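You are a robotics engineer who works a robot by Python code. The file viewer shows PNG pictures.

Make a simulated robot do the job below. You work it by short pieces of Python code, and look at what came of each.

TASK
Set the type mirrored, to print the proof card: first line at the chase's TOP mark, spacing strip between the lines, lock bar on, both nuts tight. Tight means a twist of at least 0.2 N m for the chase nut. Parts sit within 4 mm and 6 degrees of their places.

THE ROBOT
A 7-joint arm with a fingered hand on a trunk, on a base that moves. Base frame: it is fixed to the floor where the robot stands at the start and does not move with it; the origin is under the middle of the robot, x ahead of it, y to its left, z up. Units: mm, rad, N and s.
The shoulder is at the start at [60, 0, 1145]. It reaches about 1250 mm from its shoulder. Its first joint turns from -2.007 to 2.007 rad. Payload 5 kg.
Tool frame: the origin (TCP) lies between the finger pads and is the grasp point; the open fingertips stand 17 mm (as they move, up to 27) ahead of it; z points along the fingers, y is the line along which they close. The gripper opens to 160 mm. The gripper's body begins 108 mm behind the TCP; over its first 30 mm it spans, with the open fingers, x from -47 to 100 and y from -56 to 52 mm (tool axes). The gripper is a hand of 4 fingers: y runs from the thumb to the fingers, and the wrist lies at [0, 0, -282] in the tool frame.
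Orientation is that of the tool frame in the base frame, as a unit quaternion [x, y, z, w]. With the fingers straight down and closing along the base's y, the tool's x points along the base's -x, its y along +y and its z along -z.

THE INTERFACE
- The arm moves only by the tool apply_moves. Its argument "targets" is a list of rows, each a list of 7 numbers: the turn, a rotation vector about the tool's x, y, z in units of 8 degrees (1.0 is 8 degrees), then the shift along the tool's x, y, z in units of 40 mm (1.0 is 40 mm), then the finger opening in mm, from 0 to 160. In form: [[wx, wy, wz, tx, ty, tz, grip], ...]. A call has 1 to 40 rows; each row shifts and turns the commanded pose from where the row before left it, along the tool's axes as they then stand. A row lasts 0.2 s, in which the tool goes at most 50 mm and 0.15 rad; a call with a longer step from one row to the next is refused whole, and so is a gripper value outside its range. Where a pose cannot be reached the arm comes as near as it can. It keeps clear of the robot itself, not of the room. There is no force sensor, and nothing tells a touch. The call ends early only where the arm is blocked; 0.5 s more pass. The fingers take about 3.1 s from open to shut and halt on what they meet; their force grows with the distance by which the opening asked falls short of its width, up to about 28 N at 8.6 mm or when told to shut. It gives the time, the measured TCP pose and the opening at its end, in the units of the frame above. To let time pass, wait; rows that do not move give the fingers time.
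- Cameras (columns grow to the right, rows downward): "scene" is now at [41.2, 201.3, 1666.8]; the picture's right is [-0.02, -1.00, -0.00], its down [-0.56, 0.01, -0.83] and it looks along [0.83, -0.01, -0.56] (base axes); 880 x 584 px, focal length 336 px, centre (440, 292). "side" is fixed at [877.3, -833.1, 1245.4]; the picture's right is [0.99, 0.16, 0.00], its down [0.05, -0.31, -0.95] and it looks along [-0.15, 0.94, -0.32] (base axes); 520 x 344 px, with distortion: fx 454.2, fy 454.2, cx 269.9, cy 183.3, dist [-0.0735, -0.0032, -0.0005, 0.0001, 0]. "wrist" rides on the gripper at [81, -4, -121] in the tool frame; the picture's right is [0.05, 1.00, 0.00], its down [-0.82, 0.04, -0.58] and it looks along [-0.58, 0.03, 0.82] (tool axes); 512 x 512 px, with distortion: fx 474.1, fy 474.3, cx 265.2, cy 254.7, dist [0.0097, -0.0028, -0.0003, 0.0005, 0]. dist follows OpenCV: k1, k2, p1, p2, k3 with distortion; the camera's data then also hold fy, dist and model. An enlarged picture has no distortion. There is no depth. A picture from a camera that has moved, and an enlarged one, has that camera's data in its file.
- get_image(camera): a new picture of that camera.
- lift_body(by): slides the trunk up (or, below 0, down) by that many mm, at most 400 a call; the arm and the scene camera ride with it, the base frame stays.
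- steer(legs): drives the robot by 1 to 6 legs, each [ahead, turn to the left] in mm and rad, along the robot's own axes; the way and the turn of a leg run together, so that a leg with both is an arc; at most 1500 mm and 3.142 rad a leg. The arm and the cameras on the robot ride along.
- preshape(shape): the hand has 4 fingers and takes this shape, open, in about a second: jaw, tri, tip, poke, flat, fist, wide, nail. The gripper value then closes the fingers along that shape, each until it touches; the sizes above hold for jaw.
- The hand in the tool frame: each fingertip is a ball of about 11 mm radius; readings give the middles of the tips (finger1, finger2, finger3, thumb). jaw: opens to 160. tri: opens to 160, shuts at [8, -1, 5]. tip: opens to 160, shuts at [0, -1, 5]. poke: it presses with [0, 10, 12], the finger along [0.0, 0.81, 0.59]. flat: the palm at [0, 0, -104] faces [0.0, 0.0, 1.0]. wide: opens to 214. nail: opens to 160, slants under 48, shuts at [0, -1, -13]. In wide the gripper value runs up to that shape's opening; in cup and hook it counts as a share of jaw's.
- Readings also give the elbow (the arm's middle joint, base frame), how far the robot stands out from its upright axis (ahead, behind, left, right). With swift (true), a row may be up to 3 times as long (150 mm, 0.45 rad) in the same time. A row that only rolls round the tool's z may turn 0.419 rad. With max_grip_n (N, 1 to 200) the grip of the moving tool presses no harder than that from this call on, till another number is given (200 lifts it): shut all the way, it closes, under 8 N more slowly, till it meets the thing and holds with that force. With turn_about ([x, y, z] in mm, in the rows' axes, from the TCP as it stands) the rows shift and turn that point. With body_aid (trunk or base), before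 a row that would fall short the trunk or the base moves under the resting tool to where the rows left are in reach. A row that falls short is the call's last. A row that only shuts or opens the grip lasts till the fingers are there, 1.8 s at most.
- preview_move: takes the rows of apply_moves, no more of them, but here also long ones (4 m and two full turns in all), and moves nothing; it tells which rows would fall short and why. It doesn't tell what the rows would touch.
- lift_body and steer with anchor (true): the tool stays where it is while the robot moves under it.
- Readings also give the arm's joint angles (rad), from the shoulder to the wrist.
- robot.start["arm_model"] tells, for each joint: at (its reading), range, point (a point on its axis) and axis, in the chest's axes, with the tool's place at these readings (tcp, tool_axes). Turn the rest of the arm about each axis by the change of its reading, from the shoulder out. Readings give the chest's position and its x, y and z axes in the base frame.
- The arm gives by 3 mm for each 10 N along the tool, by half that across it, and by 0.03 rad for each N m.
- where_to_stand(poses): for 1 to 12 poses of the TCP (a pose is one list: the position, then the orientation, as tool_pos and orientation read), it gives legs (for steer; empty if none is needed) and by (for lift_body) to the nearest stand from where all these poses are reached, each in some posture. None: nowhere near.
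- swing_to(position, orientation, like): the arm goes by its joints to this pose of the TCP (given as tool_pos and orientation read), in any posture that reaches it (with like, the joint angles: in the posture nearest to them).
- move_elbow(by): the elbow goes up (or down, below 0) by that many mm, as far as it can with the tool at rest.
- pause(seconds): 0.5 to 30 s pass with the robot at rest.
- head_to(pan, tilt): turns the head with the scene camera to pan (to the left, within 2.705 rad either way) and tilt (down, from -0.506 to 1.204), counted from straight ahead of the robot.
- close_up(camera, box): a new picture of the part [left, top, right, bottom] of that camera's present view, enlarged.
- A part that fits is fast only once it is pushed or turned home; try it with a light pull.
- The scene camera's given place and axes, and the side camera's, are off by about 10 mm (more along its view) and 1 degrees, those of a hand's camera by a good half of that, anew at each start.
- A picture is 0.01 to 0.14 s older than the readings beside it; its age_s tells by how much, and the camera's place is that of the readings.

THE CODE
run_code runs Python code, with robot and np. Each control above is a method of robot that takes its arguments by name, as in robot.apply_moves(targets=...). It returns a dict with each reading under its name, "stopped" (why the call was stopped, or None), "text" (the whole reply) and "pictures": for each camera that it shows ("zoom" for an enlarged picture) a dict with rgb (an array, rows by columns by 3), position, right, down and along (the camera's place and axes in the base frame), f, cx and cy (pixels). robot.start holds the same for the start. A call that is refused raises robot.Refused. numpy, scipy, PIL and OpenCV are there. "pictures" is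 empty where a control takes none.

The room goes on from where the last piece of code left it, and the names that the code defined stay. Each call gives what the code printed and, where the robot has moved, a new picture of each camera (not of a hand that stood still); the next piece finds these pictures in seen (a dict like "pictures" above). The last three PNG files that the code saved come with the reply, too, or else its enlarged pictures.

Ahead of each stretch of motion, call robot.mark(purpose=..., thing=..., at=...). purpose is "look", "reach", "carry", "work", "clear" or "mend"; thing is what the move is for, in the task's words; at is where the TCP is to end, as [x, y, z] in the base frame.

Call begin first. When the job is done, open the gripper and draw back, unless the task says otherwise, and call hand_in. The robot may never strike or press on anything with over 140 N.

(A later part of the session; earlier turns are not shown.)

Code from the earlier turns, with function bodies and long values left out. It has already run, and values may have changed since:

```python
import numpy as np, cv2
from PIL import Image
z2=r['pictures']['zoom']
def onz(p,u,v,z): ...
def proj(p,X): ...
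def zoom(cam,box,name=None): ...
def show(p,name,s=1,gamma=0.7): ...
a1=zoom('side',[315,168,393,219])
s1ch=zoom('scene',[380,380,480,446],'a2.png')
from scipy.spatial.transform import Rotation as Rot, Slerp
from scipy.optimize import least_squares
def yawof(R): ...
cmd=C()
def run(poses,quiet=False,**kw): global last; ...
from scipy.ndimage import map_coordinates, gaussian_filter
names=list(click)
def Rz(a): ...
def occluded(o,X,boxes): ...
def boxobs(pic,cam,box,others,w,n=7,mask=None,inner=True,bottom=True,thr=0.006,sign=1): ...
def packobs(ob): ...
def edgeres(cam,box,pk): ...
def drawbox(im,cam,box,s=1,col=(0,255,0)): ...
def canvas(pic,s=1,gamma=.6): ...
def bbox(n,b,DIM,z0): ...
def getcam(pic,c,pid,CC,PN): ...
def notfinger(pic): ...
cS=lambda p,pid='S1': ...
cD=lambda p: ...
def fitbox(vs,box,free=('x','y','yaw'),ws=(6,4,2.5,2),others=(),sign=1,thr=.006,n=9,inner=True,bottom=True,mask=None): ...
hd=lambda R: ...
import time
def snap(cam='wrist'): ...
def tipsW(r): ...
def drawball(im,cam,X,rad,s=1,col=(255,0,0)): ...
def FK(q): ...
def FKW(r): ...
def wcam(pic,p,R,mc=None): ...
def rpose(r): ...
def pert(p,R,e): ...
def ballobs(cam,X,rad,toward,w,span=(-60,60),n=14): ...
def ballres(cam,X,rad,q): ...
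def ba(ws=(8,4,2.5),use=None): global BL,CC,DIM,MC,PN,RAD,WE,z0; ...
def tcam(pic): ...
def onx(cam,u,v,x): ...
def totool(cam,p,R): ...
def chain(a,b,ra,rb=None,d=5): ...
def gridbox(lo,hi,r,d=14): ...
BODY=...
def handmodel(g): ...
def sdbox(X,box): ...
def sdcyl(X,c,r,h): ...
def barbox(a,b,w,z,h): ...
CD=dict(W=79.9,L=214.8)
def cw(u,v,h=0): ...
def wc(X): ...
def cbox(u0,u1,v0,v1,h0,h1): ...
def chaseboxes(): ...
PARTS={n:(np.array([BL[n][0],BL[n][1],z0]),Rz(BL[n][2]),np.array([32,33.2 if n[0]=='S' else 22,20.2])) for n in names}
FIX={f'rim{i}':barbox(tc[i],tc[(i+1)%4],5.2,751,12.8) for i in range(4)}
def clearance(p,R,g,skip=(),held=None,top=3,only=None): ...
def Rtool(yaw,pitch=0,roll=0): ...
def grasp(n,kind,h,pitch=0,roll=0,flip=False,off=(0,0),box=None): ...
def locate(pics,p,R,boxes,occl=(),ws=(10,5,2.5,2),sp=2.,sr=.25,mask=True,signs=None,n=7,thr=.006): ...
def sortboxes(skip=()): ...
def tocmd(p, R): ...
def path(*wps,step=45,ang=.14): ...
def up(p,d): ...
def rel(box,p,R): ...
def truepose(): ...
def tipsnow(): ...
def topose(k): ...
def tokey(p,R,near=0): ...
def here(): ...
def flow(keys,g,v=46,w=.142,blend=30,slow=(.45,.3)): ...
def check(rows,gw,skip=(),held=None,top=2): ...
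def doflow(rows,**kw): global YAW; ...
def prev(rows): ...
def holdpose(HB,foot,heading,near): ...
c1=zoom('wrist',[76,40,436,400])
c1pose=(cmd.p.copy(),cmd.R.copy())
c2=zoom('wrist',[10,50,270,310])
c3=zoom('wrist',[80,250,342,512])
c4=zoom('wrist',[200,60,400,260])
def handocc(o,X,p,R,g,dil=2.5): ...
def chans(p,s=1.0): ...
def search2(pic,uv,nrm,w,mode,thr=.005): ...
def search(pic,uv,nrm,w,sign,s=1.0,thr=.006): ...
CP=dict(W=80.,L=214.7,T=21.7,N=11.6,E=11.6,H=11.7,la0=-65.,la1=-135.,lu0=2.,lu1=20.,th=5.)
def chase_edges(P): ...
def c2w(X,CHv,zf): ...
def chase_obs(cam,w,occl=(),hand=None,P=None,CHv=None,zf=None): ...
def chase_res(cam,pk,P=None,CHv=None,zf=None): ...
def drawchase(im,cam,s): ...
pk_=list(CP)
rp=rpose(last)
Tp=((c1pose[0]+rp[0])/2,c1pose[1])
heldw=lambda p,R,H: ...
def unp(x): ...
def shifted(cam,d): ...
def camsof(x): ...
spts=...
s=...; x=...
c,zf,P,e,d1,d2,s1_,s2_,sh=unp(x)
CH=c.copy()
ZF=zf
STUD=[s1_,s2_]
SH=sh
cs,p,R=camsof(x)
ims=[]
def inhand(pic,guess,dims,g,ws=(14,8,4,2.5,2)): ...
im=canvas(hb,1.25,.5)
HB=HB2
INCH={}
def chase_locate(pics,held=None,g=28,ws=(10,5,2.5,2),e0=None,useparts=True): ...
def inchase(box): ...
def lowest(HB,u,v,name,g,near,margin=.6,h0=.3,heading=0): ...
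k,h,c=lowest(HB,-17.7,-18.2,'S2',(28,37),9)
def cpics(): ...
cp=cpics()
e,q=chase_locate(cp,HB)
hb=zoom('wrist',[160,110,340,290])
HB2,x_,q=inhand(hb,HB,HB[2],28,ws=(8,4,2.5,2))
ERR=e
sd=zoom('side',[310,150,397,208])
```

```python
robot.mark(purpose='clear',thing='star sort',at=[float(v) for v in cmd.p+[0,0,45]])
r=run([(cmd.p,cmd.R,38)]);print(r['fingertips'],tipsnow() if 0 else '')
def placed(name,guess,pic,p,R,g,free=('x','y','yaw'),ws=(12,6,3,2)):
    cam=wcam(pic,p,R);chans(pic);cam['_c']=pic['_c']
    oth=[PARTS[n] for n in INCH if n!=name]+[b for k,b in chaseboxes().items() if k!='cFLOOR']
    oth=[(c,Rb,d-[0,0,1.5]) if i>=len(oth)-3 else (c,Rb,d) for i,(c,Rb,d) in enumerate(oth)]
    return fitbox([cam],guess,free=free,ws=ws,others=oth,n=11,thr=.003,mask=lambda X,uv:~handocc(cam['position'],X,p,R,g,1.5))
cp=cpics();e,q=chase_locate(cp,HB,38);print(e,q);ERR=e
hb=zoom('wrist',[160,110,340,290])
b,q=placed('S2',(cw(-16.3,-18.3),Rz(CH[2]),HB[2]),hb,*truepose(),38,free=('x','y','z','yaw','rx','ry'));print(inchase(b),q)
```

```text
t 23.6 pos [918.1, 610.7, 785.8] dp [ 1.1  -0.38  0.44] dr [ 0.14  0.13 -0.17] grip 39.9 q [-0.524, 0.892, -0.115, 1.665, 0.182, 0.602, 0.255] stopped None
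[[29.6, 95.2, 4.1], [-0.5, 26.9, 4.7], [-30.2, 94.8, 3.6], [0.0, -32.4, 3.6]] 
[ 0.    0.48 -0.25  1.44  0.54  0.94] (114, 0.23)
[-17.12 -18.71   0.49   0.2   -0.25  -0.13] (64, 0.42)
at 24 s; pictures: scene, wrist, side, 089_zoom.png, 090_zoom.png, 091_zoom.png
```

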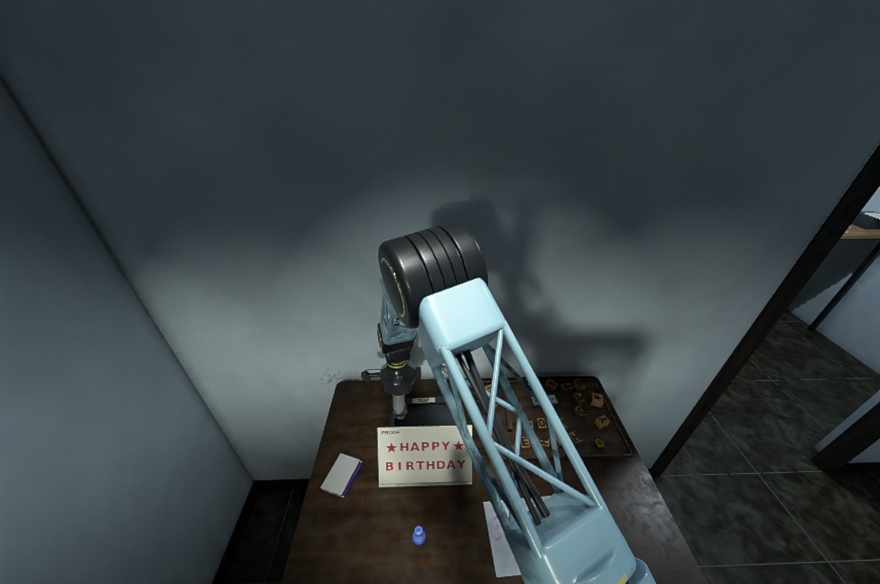

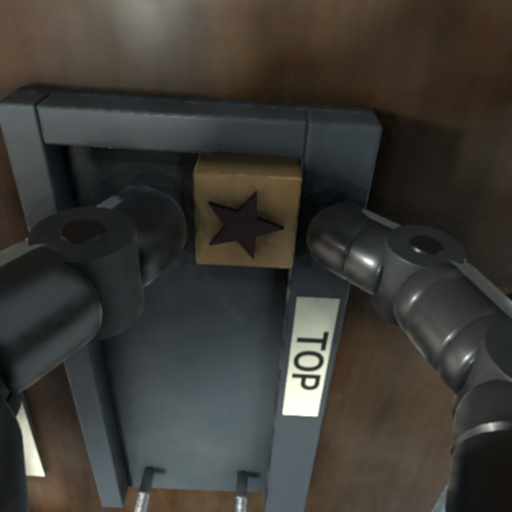

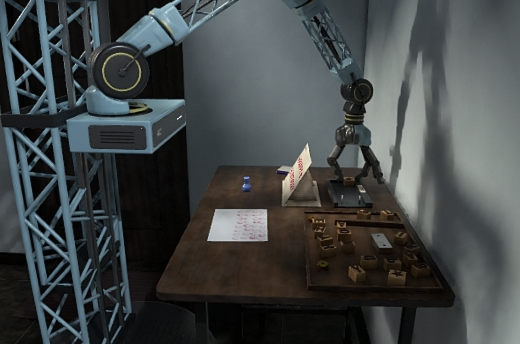

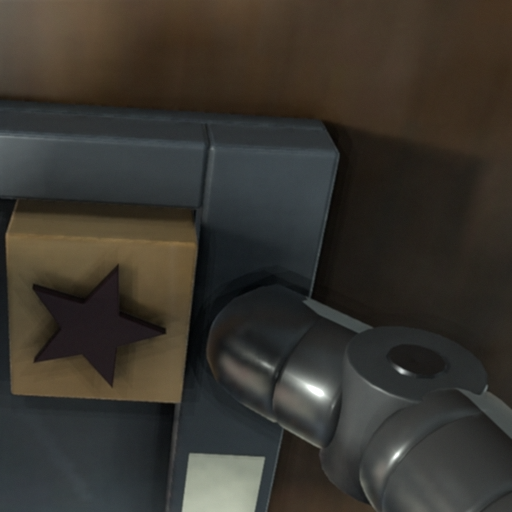

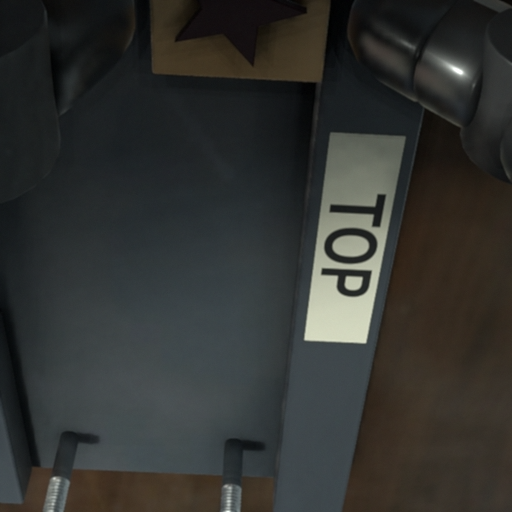

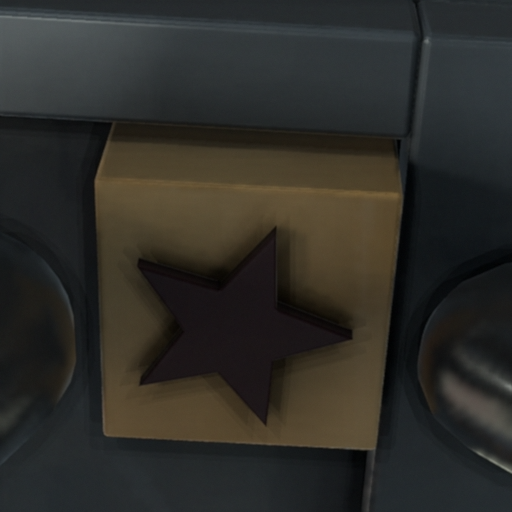

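```python
def setin(name,b):
    PARTS[name]=(np.array([b[0][0],b[0][1],ZF]),Rz(hd(b[1])),PARTS[name][2]);INCH[name]=1
setin('S2',b)
SPL=np.array(BODY['splay'],float);SPA=np.array(BODY['spare'],float)
def lowmodel(g,mode):
    H=handmodel(g);H.pop('splay');H.pop('spare')
    if mode in('out','both'): H['splay']=SPL
    if mode in('in','both'): H['spare']=SPA
    if mode=='both': H['mid']=np.array([[s*30,y,z,11] for s in(1,-1) for y,z in((113,-6),(104,-.5))],float)
    return H
def bestgrasp(n,kind,gone,mode,flips=(False,),hs=(17,19,21,23),pits=(-8,0,8,15),rols=(-2,0,2,5,8),offs=(-5,-2.5,0,2.5,5),hpref=19,N=1):
    w=PARTS[n][2][0 if kind=='b' else 1];H=lowmodel(w+5,mode);res=[]
    H={k:(v if k in('finger','thumb','splay','spare','mid') else v[::3]) for k,v in H.items()}
    far=[m for m in PARTS if np.linalg.norm(PARTS[m][0][:2]-PARTS[n][0][:2])>(170 if m!='strip' else 260)]+['card','cardbase','cardprop','cTOP','cLEFT','cNEAR','cFLOOR','stud1','stud2','table']
    for fl in flips:
     for h in hs:
      for pit in pits:
       for rol in rols:
        ht=h+1-(13+w/2)*np.sin(np.radians(rol));hf=h-1+(11+w/2)*np.sin(np.radians(rol));Hh=PARTS[n][2][2]
        if ht-Hh>4.3 or hf-Hh>3.6 or ht<16: continue
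        for ox in offs:
            p,R=grasp(n,kind,h,pit,rol,fl,(ox,0));c=clearance(p,R,0,skip=list(gone)+far+[n],only=H,top=3)
            m=min(min(d-(4 if b=='WALL' else -1 if b=='tray' else 0) for d,a,b in c),2.5)
            res.append((m-.04*abs(pit)-.05*abs(rol-2)-.15*abs(ox)-.08*abs(h-hpref),fl,h,pit,rol,ox,c))
    res.sort(key=lambda t:-t[0]);return res[:N]
order=[('Y2','b'),('P2','a'),('P1','b'),('A1','a'),('H2','b'),('S1','b'),('strip','a'),('B','a'),('I','a'),('R','a'),('T','a'),('H1','a'),('D','a'),('A2','a'),('Y1','b')]
t0=time.time()
for mode in ('in',):
    gone=['S2']
    for n,kind in order:
        b_=bestgrasp(n,kind,gone,mode,flips=(False,True) if n in('H1','H2','strip') else (False,),hpref=22 if kind=='b' else 19,hs=(17,19,21,23) if n!='strip' else (15,17))[0];gone.append(n)
        print(mode,n,kind,b_[1:])
print(time.time()-t0)
```

```text
in Y2 b (False, 23, 0, 0, 0, [(2.4, 'thumb', 'O'), (7.9, 'finger', 'rim3'), (9.0, 'thumb', 'tray')])
in P2 a (False, 23, 0, 2, -2.5, [(3.1, 'spare', 'bar'), (3.6, 'thumb', 'S1'), (8.0, 'thumb', 'tray')])
in P1 b (False, 23, 0, 2, 0, [(2.8, 'spare', 'strip'), (3.6, 'thumb', 'rim2'), (7.8, 'thumb', 'tray')])
in A1 a (False, 21, 0, -2, 0, [(2.5, 'thumb', 'rim1'), (7.0, 'finger', 'tray'), (7.2, 'spare', 'D')])
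in H2 b (False, 21, 0, 8, 0, [(2.3, 'finger', 'E'), (2.5, 'thumb', 'tray'), (6.5, 'thumb', 'table')])
in S1 b (False, 21, 0, 8, 0, [(2.5, 'thumb', 'tray'), (3.1, 'finger', 'rim0'), (6.5, 'thumb', 'table')])
in strip a (True, 17, 0, 2, 0, [(2.2, 'thumb', 'tray'), (5.0, 'spare', 'rim2'), (6.2, 'thumb', 'table')])
in B a (False, 21, 8, 8, 0, [(2.6, 'thumb', 'tray'), (2.8, 'thumb', 'rim1'), (6.6, 'thumb', 'table')])
in I a (False, 21, 0, 0, 5, [(2.7, 'thumb', 'rim1'), (4.9, 'finger', 'bar'), (7.0, 'thumb', 'tray')])
in R a (False, 23, 8, 0, 5, [(0.7, 'spare', 'bar'), (1.1, 'thumb', 'rim1'), (8.4, 'thumb', 'tray')])
in T a (False, 21, 0, 0, 0, [(2.8, 'thumb', 'rim1'), (7.0, 'thumb', 'tray'), (9.4, 'thumb', 'WALL')])
in H1 a (True, 19, 0, 2, 0, [(4.0, 'thumb', 'tray'), (8.1, 'thumb', 'table'), (9.2, 'spare', 'rim3')])
in D a (False, 21, 0, 5, 0, [(2.8, 'spare', 'N'), (4.6, 'thumb', 'tray'), (8.5, 'spare', 'bar')])
in A2 a (False, 19, 0, 5, 0, [(2.6, 'thumb', 'tray'), (3.0, 'finger', 'E'), (6.6, 'thumb', 'table')])
in Y1 b (False, 23, 0, 2, 0, [(2.6, 'spare', 'N'), (4.2, 'thumb', 'rim0'), (7.8, 'thumb', 'tray')])
5.28852105140686
at 24 s; pictures: none, as the robot has not moved
```

```python
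BODY['splay']=SPL;BODY['spare']=SPA
def graspkey(n,kind,h,pit,rol,fl,ox,near,oy=0):
    return tokey(*grasp(n,kind,h,pit,rol,fl,(ox,oy)),near=near)
def tpics(): return [zoom('wrist',[100,60,400,360]),zoom('wrist',[110,250,372,512])]
def tray_locate(pics,g,skip=(),ws=(12,6,3,2),e0=None):
    e=ERR.copy() if e0 is None else np.array(e0,float);e00=e.copy();B={n:b for n,b in sortboxes(skip).items() if n not in INCH}
    if 'bar' not in INCH and 'bar' not in skip: B['bar']=PARTS['bar']
    for pic in pics: chans(pic)
    for w in ws:
        OB=[];p,R=pert(cmd.p,cmd.R,e)
        for pic in pics:
            cam=wcam(pic,p,R);mk=lambda X,uv:~handocc(cam['position'],X,p,R,g)
            for k,b in B.items():
                u=proj(cam,b[0])[0]
                if (b[0]-cam['position'])@cam['along']<50 or min(u)<-60 or max(u)>572: continue
                ob=boxobs(cam,cam,b,[v for kk,v in B.items() if kk!=k],w,n=7,mask=mk,thr=.004,sign=2 if k=='bar' else 1,bottom=k!='bar')
                if len(ob)>2: OB.append((pic,b,packobs(ob)))
        def res(x):
            cs={id(pic):wcam(pic,*pert(cmd.p,cmd.R,x)) for pic in pics}
            return np.concatenate([edgeres(cs[id(pic)],b,pk) for pic,b,pk in OB]+[(x-e00)/np.array([.15]*3+[1.5]*3)])
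        s=least_squares(res,e,loss='soft_l1',f_scale=.7);e=s.x
    return e,(len(s.fun),round(float(np.median(np.abs(s.fun))),2))
def readerr():
    p,R=rpose(last);return np.r_[np.degrees(Rot.from_matrix(R@cmd.R.T).as_rotvec()),p-cmd.p]
ELOG=[]
def noteerr(tag,e): ELOG.append((tag,cmd.p.copy(),yawof(cmd.R),np.array(e),readerr(),list(last['joint angles'])))
def overlay(pic,g,name='a1.png',s=1.3,extra=()):
    cam=wcam(pic,*truepose());im=canvas(pic,s,.5)
    for b in list(sortboxes().values())+list(extra):
        if (b[0]-cam['position'])@cam['along']>60: drawbox(im,cam,b,s)
    Image.fromarray(im).save(name)
def U(k,d): return np.array(k)+[0,0,d,0,0,0]
KG=graspkey('Y2','b',22.5,0,0,False,0,-150,oy=.5)
h=here();ERR=np.array([0,0,0,0,0,.9])
rows=flow([U(h,50),[925,380,838,-70,0,0],U(KG,55),U(KG,20)],38)
print(check(rows,38));print(prev(rows))
```

```text
([(8.0, 'splay', 'WALL', 3), (9.2, 'finger', 'S2', 1), (10.2, 'finger', 'cTOP', 1), (12.6, 'thumb', 'O', 23), (14.8, 'finger', 'Y2', 23), (16.8, 'thumb', 'cLEFT', 1)], 23)
every row is in reach
at 24 s; pictures: scene, wrist, side
```

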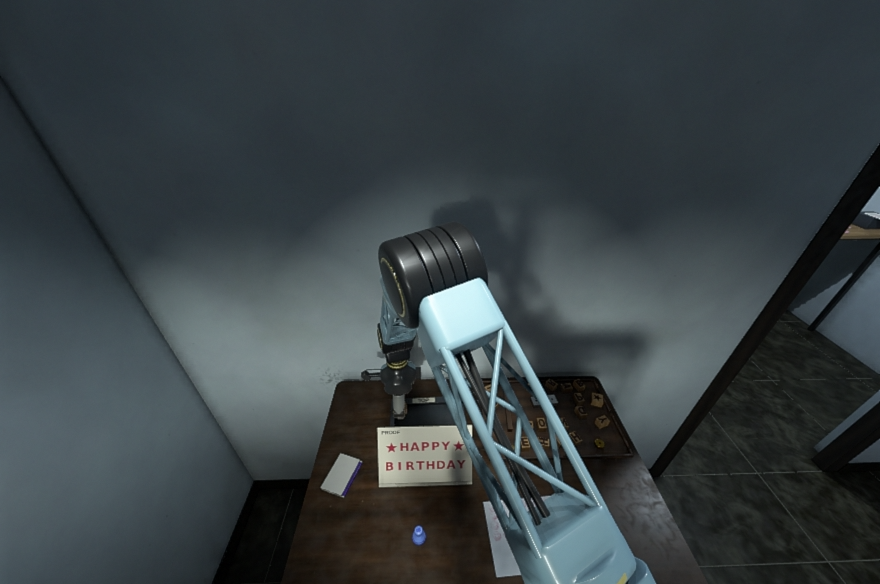

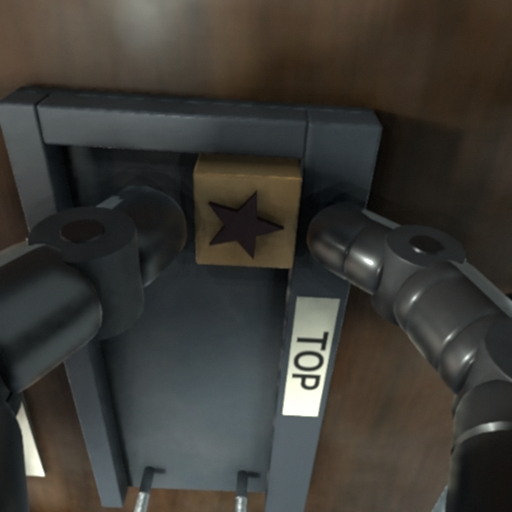

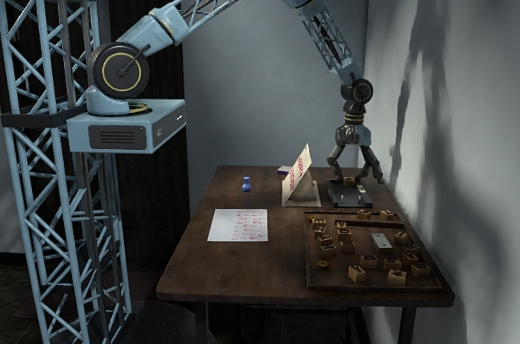

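```python
robot.mark(purpose='reach',thing='Y sort',at=[float(v) for v in KG[:3]])
r=doflow(rows);print(r['fingertips'])
tp=tpics();e,q=tray_locate(tp,38,e0=readerr()*.5);print(e,q,readerr());ERR=e;noteerr('hover',e)
overlay(tp[0],38)
```

```text
t 28.8 pos [861.8, 146.9, 802.6] dp [0.47 0.9  0.95] dr [-0.04  0.16 -0.1 ] grip 37.8 q [-0.25, 0.813, -0.642, 2.101, 0.967, 0.557, 1.609] stopped None
[[30.9, 120.9, -11.9], [0.4, 30.5, 5.7], [-30.3, 124.0, -15.0], [-0.8, -31.3, 4.9]]
[ 0.45  0.1  -0.22  1.81  0.56  1.21] (217, 0.46) [-0.04  0.16 -0.1   0.47  0.9   0.95]
at 29 s; pictures: scene, wrist, side, a1.png
```

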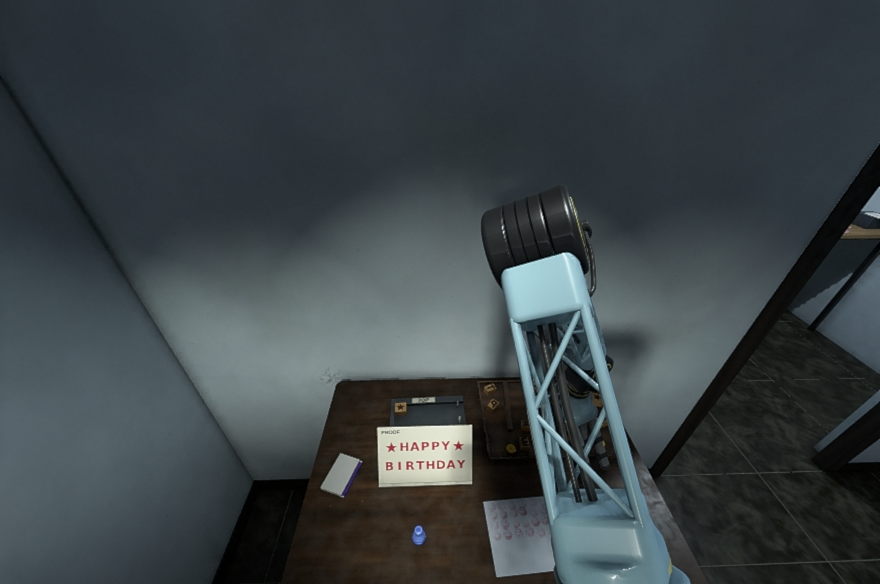

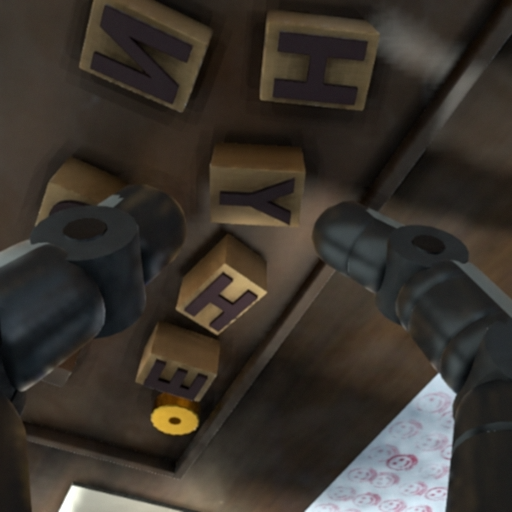

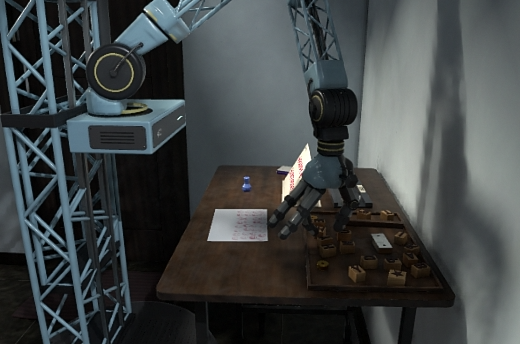

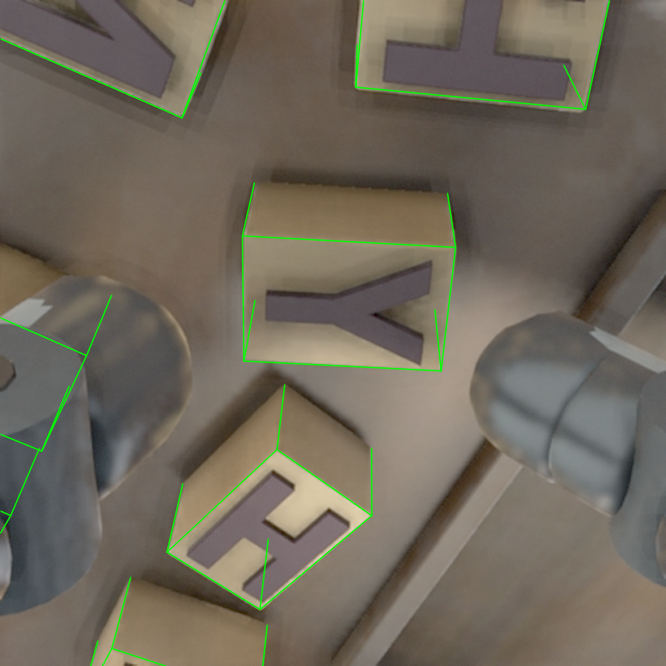

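```python
STORE=[]
def store(pics,g): STORE.append((pics,(cmd.p+rpose(last)[0])/2,rpose(last)[1],[n for n in names if n not in INCH],g))
store(tp,38)
def hpic(): return zoom('wrist',[150,100,350,300])
def pick(n,KG,g,gc,lift=22,f=8):
    global HB
    G=rel(PARTS[n],*topose(KG))
    rows=flow([KG],g,v=12,slow=(.7,.5));rows+=[(rows[-1][0],g),(rows[-1][0],gc)]
    r=doflow(rows,max_grip_n=f);print(r['fingertips'])
    HB,x,q=inhand(hpic(),G,sortboxes()[n][2] if n in names else PARTS[n][2],r['grip_width']);print('in hand',x,q)
    return r
r=pick('Y2',KG,38,26)
```

```text
t 30.7 pos [861.8, 146.6, 782.2] dp [2.28 1.16 0.86] dr [-0.16  0.18 -0.22] grip 28.9 q [-0.227, 0.843, -0.607, 2.1, 1.002, 0.518, 1.58] stopped None
[[29.7, 111.4, -3.7], [-0.2, 24.3, 5.5], [-30.2, 113.1, -6.2], [-0.6, -25.9, 3.6]]
in hand [ 1.97 -0.66  0.42  0.33  0.67 -0.86] (66, 0.42)
at 31 s; pictures: scene, wrist, side, 100_zoom.png
```

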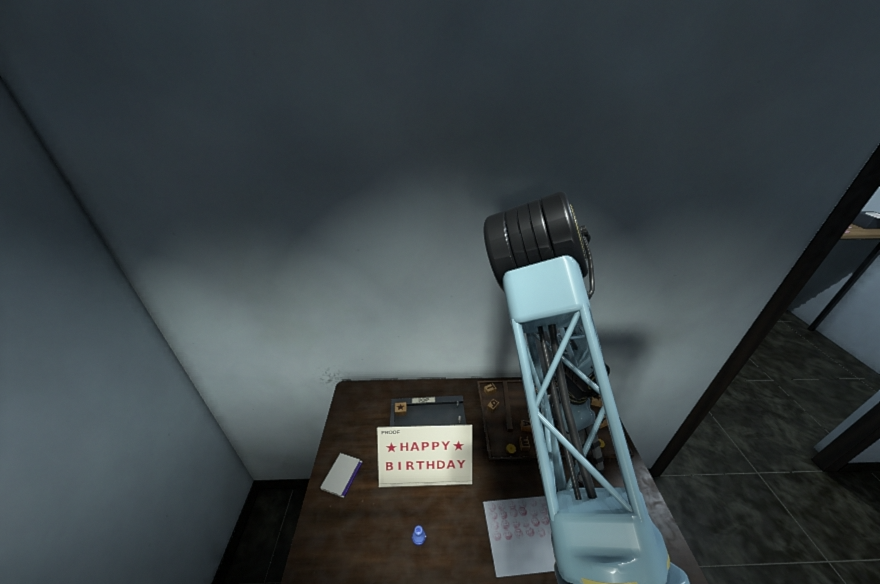

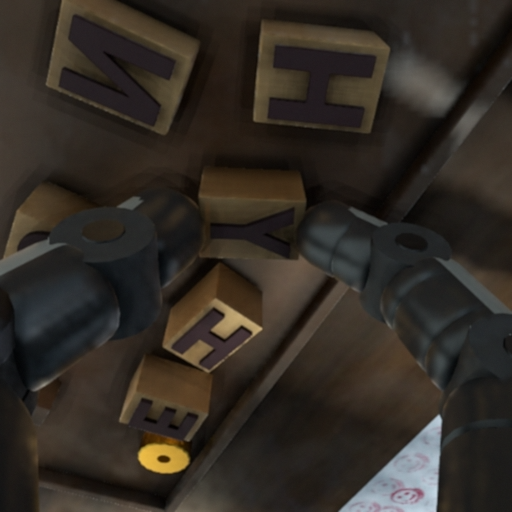

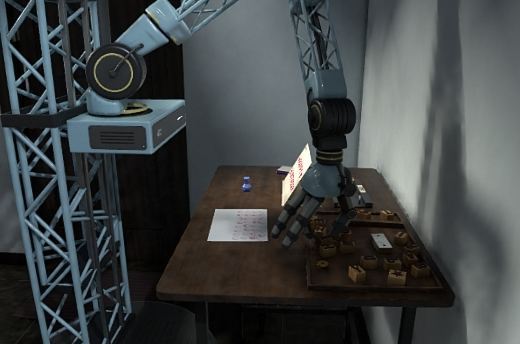

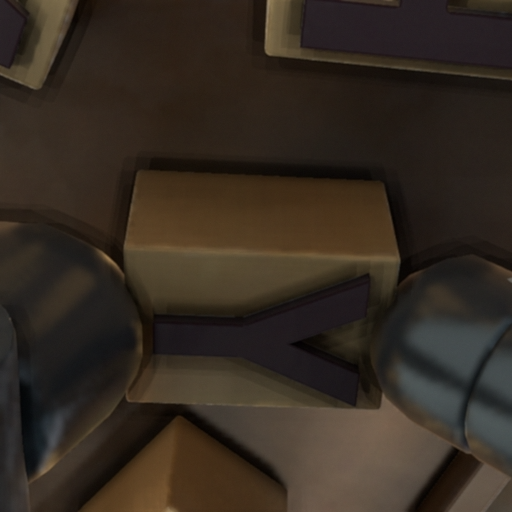

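```python
def safe(rows,gw,skip=(),held=None,minc=4,**kw):
    c,n=check(rows,gw,skip,held);c2=[x for x in c if 1<x[3]<n-1 or x[2] in('WALL','card')];t=prev(rows)
    print('clear',c[:4],n,t)
    if t!='every row is in reach' or (c2 and c2[0][0]<minc): raise RuntimeError('not safe')
    return doflow(rows,**kw)
def atchase(n,g,show_=True):
    global ERR,HB
    cp=cpics();hb=hpic()
    if n is not None: HB,x_,q2=inhand(hb,HB,HB[2],g,ws=(10,5,2.5,2))
    e,q=chase_locate(cp,HB if n is not None else None,g,e0=(readerr()+ERR)/2);ERR=e;noteerr('chase',e)
    print('err',e,q,'read',readerr())
    if n is not None: print('hand',x_,q2,'held at',inchase(heldw(*truepose(),HB)))
    if show_:
        pic=cp[2] if show_==2 else zoom('wrist',[96,40,416,360]);cam=wcam(pic,*truepose());im=canvas(pic,1.4,.5);drawchase(im,cam,1.4)
        for m in INCH: drawbox(im,cam,PARTS[m],1.4)
        if n is not None: drawbox(im,cam,heldw(*truepose(),HB),1.4,(0,255,255))
        Image.fromarray(im).save('a1.png')
    return cp,hb
ERR=np.array([0,0,0,.6,.3,1.])
kp=holdpose(HB,cw(-17.6,-35.3-11-7,17),CH[2],9);h=here()
robot.mark(purpose='carry',thing='Y sort',at=[float(v) for v in kp[:3]-[0,0,13]])
rows=flow([U(h,52),[925,400,838,-60,0,0],U(kp,36),kp],26)
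r=safe(rows,28,['Y2'],HB);print(r['fingertips'])
atchase('Y2',28);
```

```text
clear [(5.4, 'held', 'cTOP', 23), (7.0, 'held', 'S2', 23), (9.4, 'splay', 'WALL', 22), (10.4, 'thumb', 'O', 1)] 23 every row is in reach
t 35.8 pos [920.9, 578.4, 799.3] dp [0.16 1.65 0.77] dr [ 0.01 -0.19 -0.16] grip 29.5 q [-0.48, 0.836, -0.101, 1.751, 0.145, 0.522, 0.239] stopped None
[[31.0, 94.6, 4.0], [-0.2, 24.3, 5.5], [-29.6, 94.9, 4.8], [-0.6, -25.9, 3.6]]
err [-0.32 -0.11 -0.24  0.4   2.38  0.56] (77, 0.23) read [ 0.01 -0.19 -0.16  0.16  1.65  0.77]
hand [-0.56  0.04 -0.25  0.16 -0.08 -0.34] (66, 0.48) held at [-17.34 -51.2   16.89   0.01   0.62  -0.31]
at 36 s; pictures: scene, wrist, side, a1.png
```

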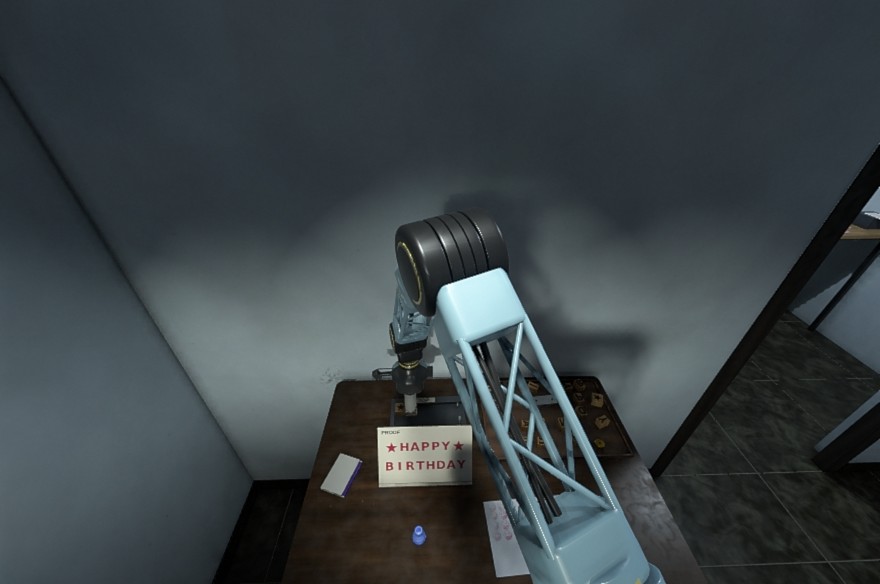

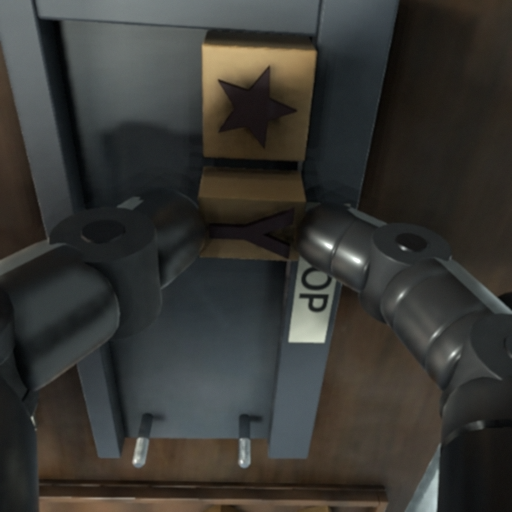

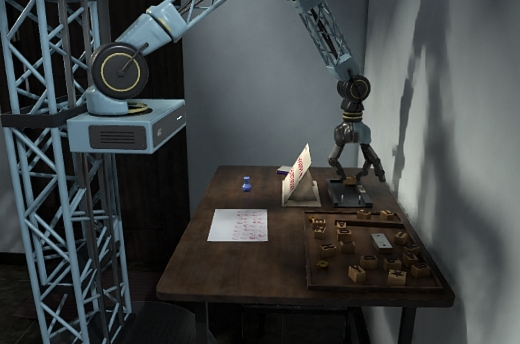

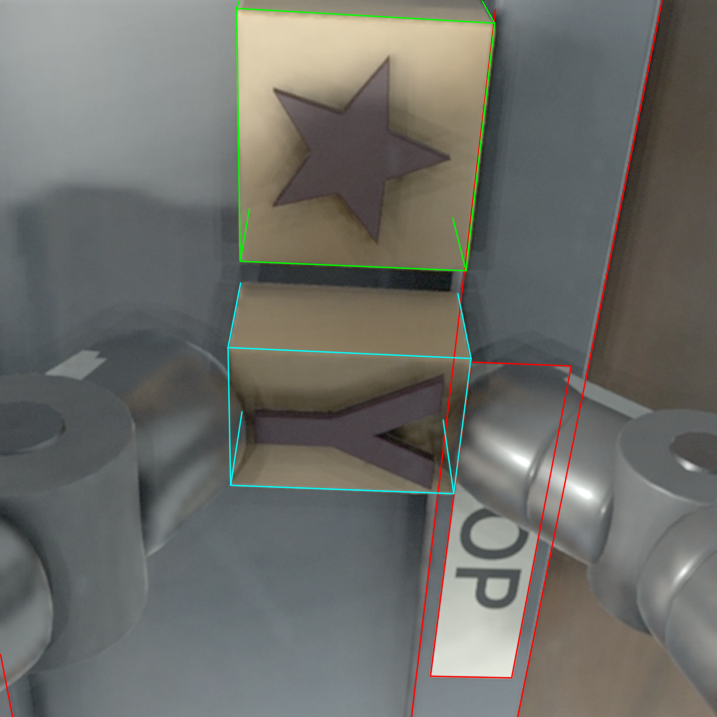

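```python
def remeasure(ns,g,guess=None,free=('x','y','yaw')):
    global ERR
    cp=cpics();e,q=chase_locate(cp,None,g);ERR=e;noteerr('down',e);print('err',e,q)
    pics=[zoom('wrist',[120,0,390,270]),zoom('wrist',[120,120,390,390]),zoom('wrist',[120,242,390,512])];p,R=truepose();cs=[]
    for pic in pics: chans(pic);cs.append(wcam(pic,p,R))
    for n in ns:
        d=sortboxes()[n][2] if n in names else PARTS[n][2]
        oth=[PARTS[m] for m in INCH if m!=n]+[(c,Rb,dd-[0,0,1.5]) for k,(c,Rb,dd) in chaseboxes().items() if k!='cFLOOR']
        try:
            b,q=fitbox(cs,(PARTS[n][0],PARTS[n][1],d),free=free,ws=(10,5,3,2),others=oth,n=11,thr=.003,sign=1 if n in names else 0,mask=lambda X,uv:~handocc(cs[0]['position'],X,p,R,g,1.5))
            print(n,inchase(b),q)
            if q[0]>12: setin(n,b)
        except Exception as ex: print(n,'not seen')
    ims=[]
    for cam in (cs[0],cs[2]):
        im=canvas(cam,1,.5);drawchase(im,cam,1)
        for m in INCH: drawbox(im,cam,PARTS[m],1)
        ims.append(im)
    Image.fromarray(np.hstack(ims)).save('a1.png')
def put(n,u,v,hd_=0): PARTS[n]=(cw(u,v),Rz(CH[2]+hd_),PARTS[n][2]);INCH[n]=1
k,h,c=lowest(HB,-17.6,-44.6,'Y2',(28,37),9);print(h,c)
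k1=holdpose(HB,cw(-17.6,-49.5,h+1),CH[2],9)
rows=flow([k1,k],26,v=9,blend=4,slow=(.7,.5));rows+=[(rows[-1][0],26),(rows[-1][0],37)]
r=doflow(rows);put('Y2',-17.6,-44.6);put('S2',-17.1,-17.2)
remeasure(['Y2','S2'],37)
```

```text
3.9 (0.7, 'finger', 'cTOP')
t 37.7 pos [920.8, 583.1, 784.8] dp [ 1.06 -0.04 -0.74] dr [ 0.05  0.15 -0.23] grip 36.7 q [-0.469, 0.862, -0.086, 1.733, 0.152, 0.525, 0.232] stopped None
err [-0.54  0.09 -0.36 -0.04  2.61  0.09] (86, 0.23)
Y2 [-18.37 -45.41   0.    -0.06   0.     0.  ] (87, 0.13)
S2 [-16.98 -16.6    0.     0.02   0.     0.  ] (80, 0.55)
at 38 s; pictures: scene, wrist, side, a1.png
```

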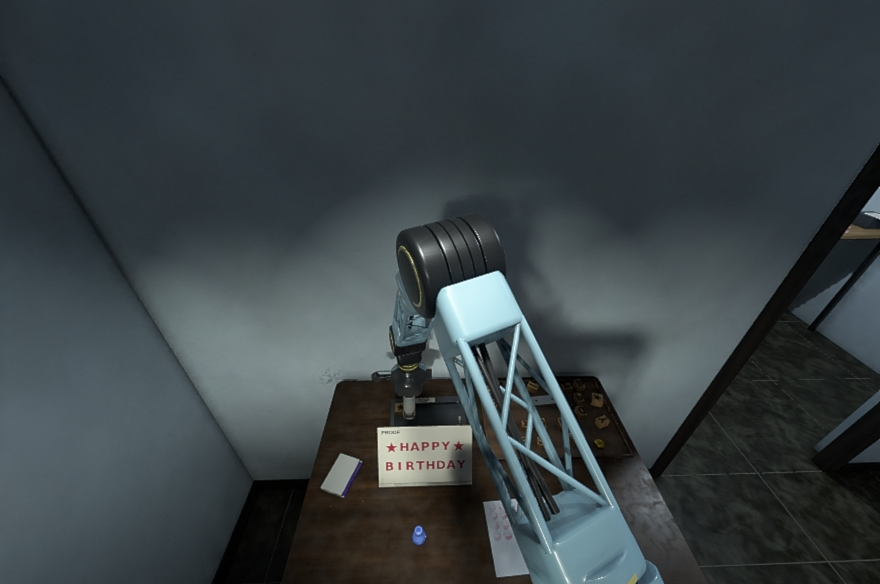

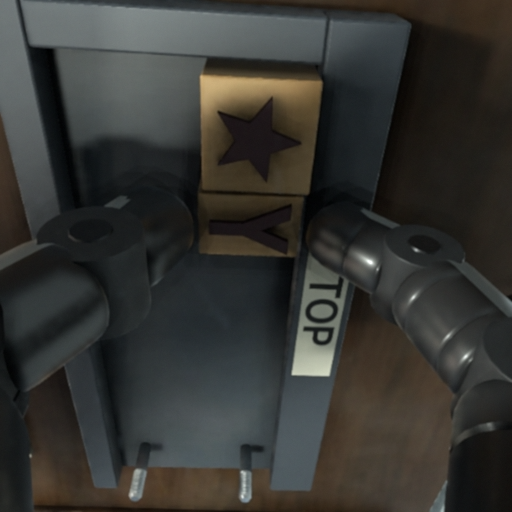

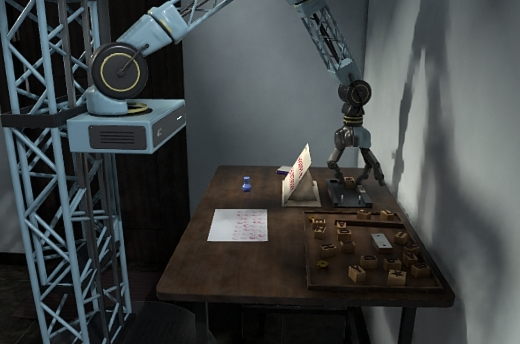

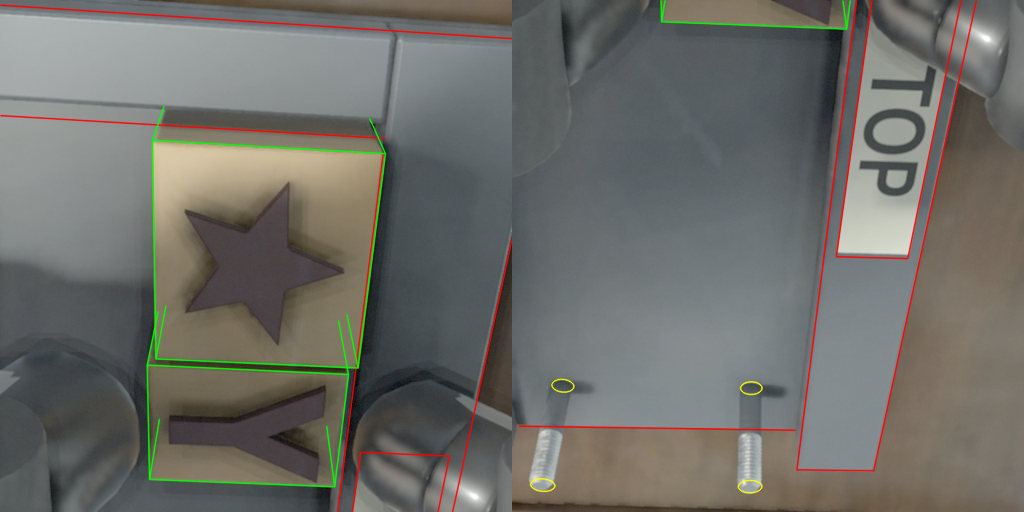

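```python
def cpics(): return [zoom('wrist',b) for b in ([0,0,270,270],[200,0,470,270],[40,242,310,512],[200,242,470,512])]
def chase_locate(pics,held=None,g=28,ws=(16,10,5,2.5,2),e0=None,marks=(),dbg=False,sr=.08):
    e=(readerr() if e0 is None else np.r_[readerr()[:3],e0[3:]]);e00=e.copy()
    for pic in pics: chans(pic)
    for w in ws:
        p,R=pert(cmd.p,cmd.R,e);occ=[PARTS[n] for n in INCH]+([heldw(p,R,held)] if held is not None else [])
        PK=[(pic,chase_obs(wcam(pic,p,R),w,occ+[FIX['card']],(p,R,g))) for pic in pics];PK=[x for x in PK if x[1] is not None]
        OB=[]
        for pic in pics:
            cam=wcam(pic,p,R)
            for n in marks:
                b=sortboxes()[n];oth=[PARTS[m] for m in INCH if m!=n]+([heldw(p,R,held)] if held is not None else [])+[(c,Rb,dd-[0,0,1.5]) for k,(c,Rb,dd) in chaseboxes().items() if k!='cFLOOR']
                ob=boxobs(cam,cam,b,oth,w,n=7,thr=.004,bottom=False,mask=lambda X,uv:~handocc(cam['position'],X,p,R,g))
                if len(ob)>2: OB.append((pic,b,packobs(ob)))
        def res(x):
            p,R=pert(cmd.p,cmd.R,x);cs={id(pic):wcam(pic,p,R) for pic in pics}
            return np.concatenate([chase_res(cs[id(pic)],pk) for pic,pk in PK]+[edgeres(cs[id(pic)],b,pk) for pic,b,pk in OB])
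        def full(x):
            r_=res(x);k=max(.7,w/5);r_=np.sign(r_)*k*np.sqrt(2*(np.sqrt(1+(r_/k)**2)-1))
            return np.r_[r_,(x-e00)/np.array([sr]*3+[1.]*3)]
        s=least_squares(full,e);e=s.x
    if dbg:
        p,R=pert(cmd.p,cmd.R,e)
        for pic,pk in PK:
            r_=chase_res(wcam(pic,p,R),pk);print({int(k):(int((pk[0]==k).sum()),round(float(np.median(r_[pk[0]==k])),1)) for k in set(pk[0])})
    return e,(len(s.fun),round(float(np.median(np.abs(s.fun))),2))
cp=cpics();print(readerr())
e,q=chase_locate(cp,None,37,dbg=True);print(e,q)
e2,q=chase_locate(cp,None,37,dbg=True,sr=.5);print(e2,q)
ims=[]
for pic in cp:
    cam=wcam(pic,*pert(cmd.p,cmd.R,e));im=canvas(cam,1,.5);drawchase(im,cam,1);ims.append(im)
Image.fromarray(np.vstack([np.hstack(ims[:2]),np.hstack(ims[2:])])).save('a1.png')
```

```text
[ 0.05  0.15 -0.23  1.06 -0.04 -0.74]
{2: (3, 0.8), 3: (3, 0.3), 4: (7, -0.1), 5: (2, 0.3)}
{0: (2, -1.2), 1: (3, 0.2), 5: (5, 0.1)}
{0: (12, 0.2), 2: (7, -0.3), 3: (4, -0.2), 6: (3, -0.2), 7: (2, 0.2), 8: (8, 0.5), 9: (7, 0.1), 12: (2, -0.4)}
{0: (12, 0.6), 1: (10, -0.3), 6: (3, -0.2), 8: (4, 0.4), 9: (7, 0.1), 10: (6, 0.1), 12: (4, -0.6)}
[-0.01  0.19 -0.24  0.19  0.53  0.51] (122, 0.32)
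{2: (3, -0.8), 3: (3, 1.7), 4: (7, 0.3), 5: (1, -0.3)}
{0: (2, -0.9), 1: (3, 0.2), 5: (4, -0.3)}
{0: (12, 0.1), 2: (7, -0.2), 3: (4, -0.3), 6: (3, -0.1), 7: (2, -0.1), 8: (8, 0.3), 9: (7, 0.3), 12: (2, 0.0)}
{0: (12, 0.6), 1: (10, -0.4), 6: (3, -0.2), 8: (4, 0.4), 9: (7, 0.3), 10: (6, 0.1), 12: (4, -0.0)}
[-0.13  0.26 -0.3   0.34  0.52  0.18] (120, 0.33)
at 38 s; pictures: a1.png
```

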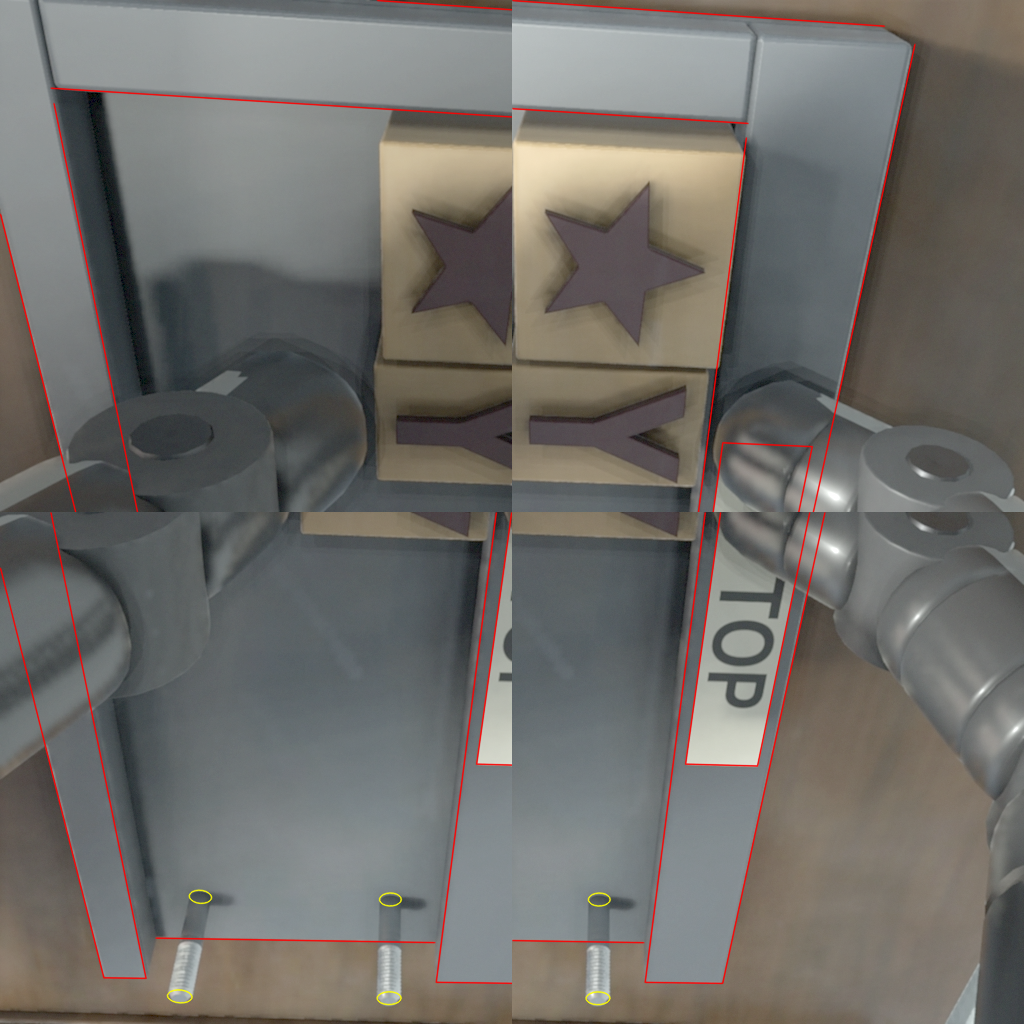

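```python
put('Y2',-18.2,-47.5);put('S2',-17.1,-18.7);ELOG.pop();ELOG.pop()
remeasure(['Y2','S2'],37)
def lowmodel(g,mode):
    H=handmodel(g);H.pop('splay');H.pop('spare');H['splay']=SPL
    if mode=='both': H['spare']=SPA
    H['mid']=np.array([[s*30,y,z,11] for s in(1,-1) for y,z in((113,-6),(108,-3))],float)
    return H
for mode in('both','mid'): print(bestgrasp('P2','a',list(INCH),mode,hpref=20,hs=(18,19.5,21,22.5),rols=(0,2,4))[0])
ERR0=np.array([0,.1,-.15,.6,.4,.7])
def tohover(KG,g,via,thing,hv=20,zc=52,skip=()):
    global ERR
    h=here();d=ERR0-ERR;h[:3]+=d[3:];ERR=ERR0.copy();h=here()
    robot.mark(purpose='reach',thing=thing,at=[float(v) for v in KG[:3]])
    r=safe(flow([U(h,zc)]+via+[U(KG,hv+35),U(KG,hv)],lambda s:cmd.g if s<.12 else g),max(g,cmd.g),skip)
    tp=tpics();e,q=tray_locate(tp,g,e0=(readerr()+ERR0)/2);print(e,q,readerr());ERR=e;noteerr('hover',e);store(tp,g);overlay(tp[0],g,s=1.1);return r
KG=graspkey('P2','a',21,0,2,False,-1,104,oy=.8);print(clearance(*topose(KG),28,skip=['P2'],only=lowmodel(28,'both')))
```

```text
err [ 0.06  0.24 -0.25  0.33 -0.07  0.43] (122, 0.34)
Y2 [-18.44 -48.09   0.     0.24   0.     0.  ] (111, 0.4)
S2 [-17.16 -19.44   0.     0.27   0.     0.  ] (91, 0.56)
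(1.925, False, 22.5, 0, 2, -2.5, [(2.7, 'spare', 'bar'), (3.5, 'thumb', 'S1'), (7.5, 'thumb', 'tray')])
(2.2199999999999998, False, 21, 0, 0, 0, [(2.4, 'thumb', 'S1'), (3.5, 'mid', 'bar'), (7.0, 'thumb', 'tray')])
[(0.6, 'spare', 'bar'), (2.5, 'thumb', 'S1'), (6.0, 'thumb', 'tray')]
at 38 s; pictures: a1.png
```

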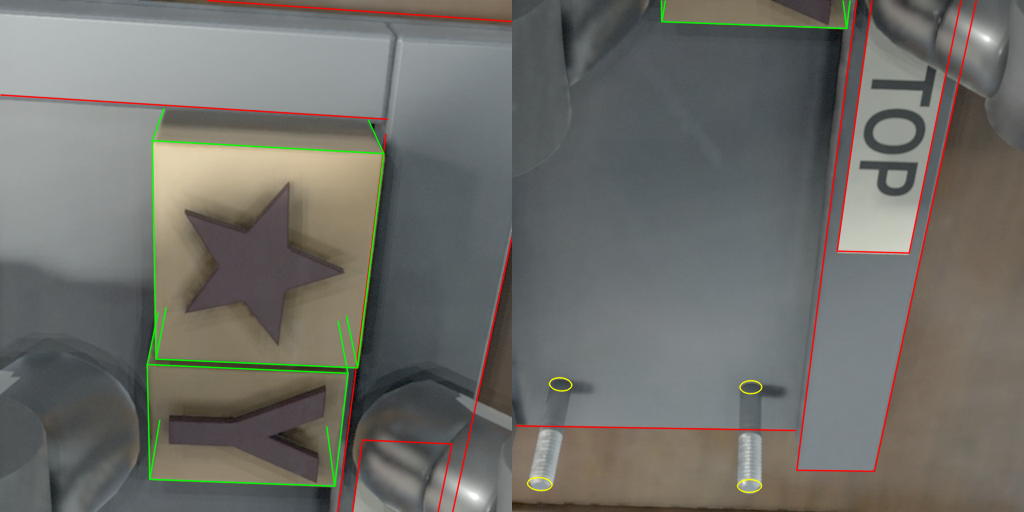

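```python
r=tohover(KG,28,[[925,380,838,15,0,0],[945,170,838,85,0,0]],'P sort');print(r['fingertips'])
```

```text
clear [(8.7, 'thumb', 'Y2', 1), (9.4, 'splay', 'WALL', 1), (10.1, 'thumb', 'S1', 19), (11.2, 'finger', 'cTOP', 1)] 19 every row is in reach
t 41.9 pos [1013.4, 56.2, 800.5] dp [ 2.09 -0.71  0.15] dr [ 0.19  0.11 -0.16] grip 27.2 q [0.642, 0.923, 0.375, 1.625, -0.419, 0.691, -1.777] stopped None
[ 0.16 -0.05 -0.26  0.75 -0.99  0.47] (193, 0.36) [ 0.19  0.11 -0.16  2.09 -0.71  0.15]
[[30.5, 125.4, -15.3], [0.1, 23.0, 6.0], [-29.9, 124.6, -15.4], [-0.3, -26.7, 3.8]]
at 42 s; pictures: scene, wrist, side, a1.png
```

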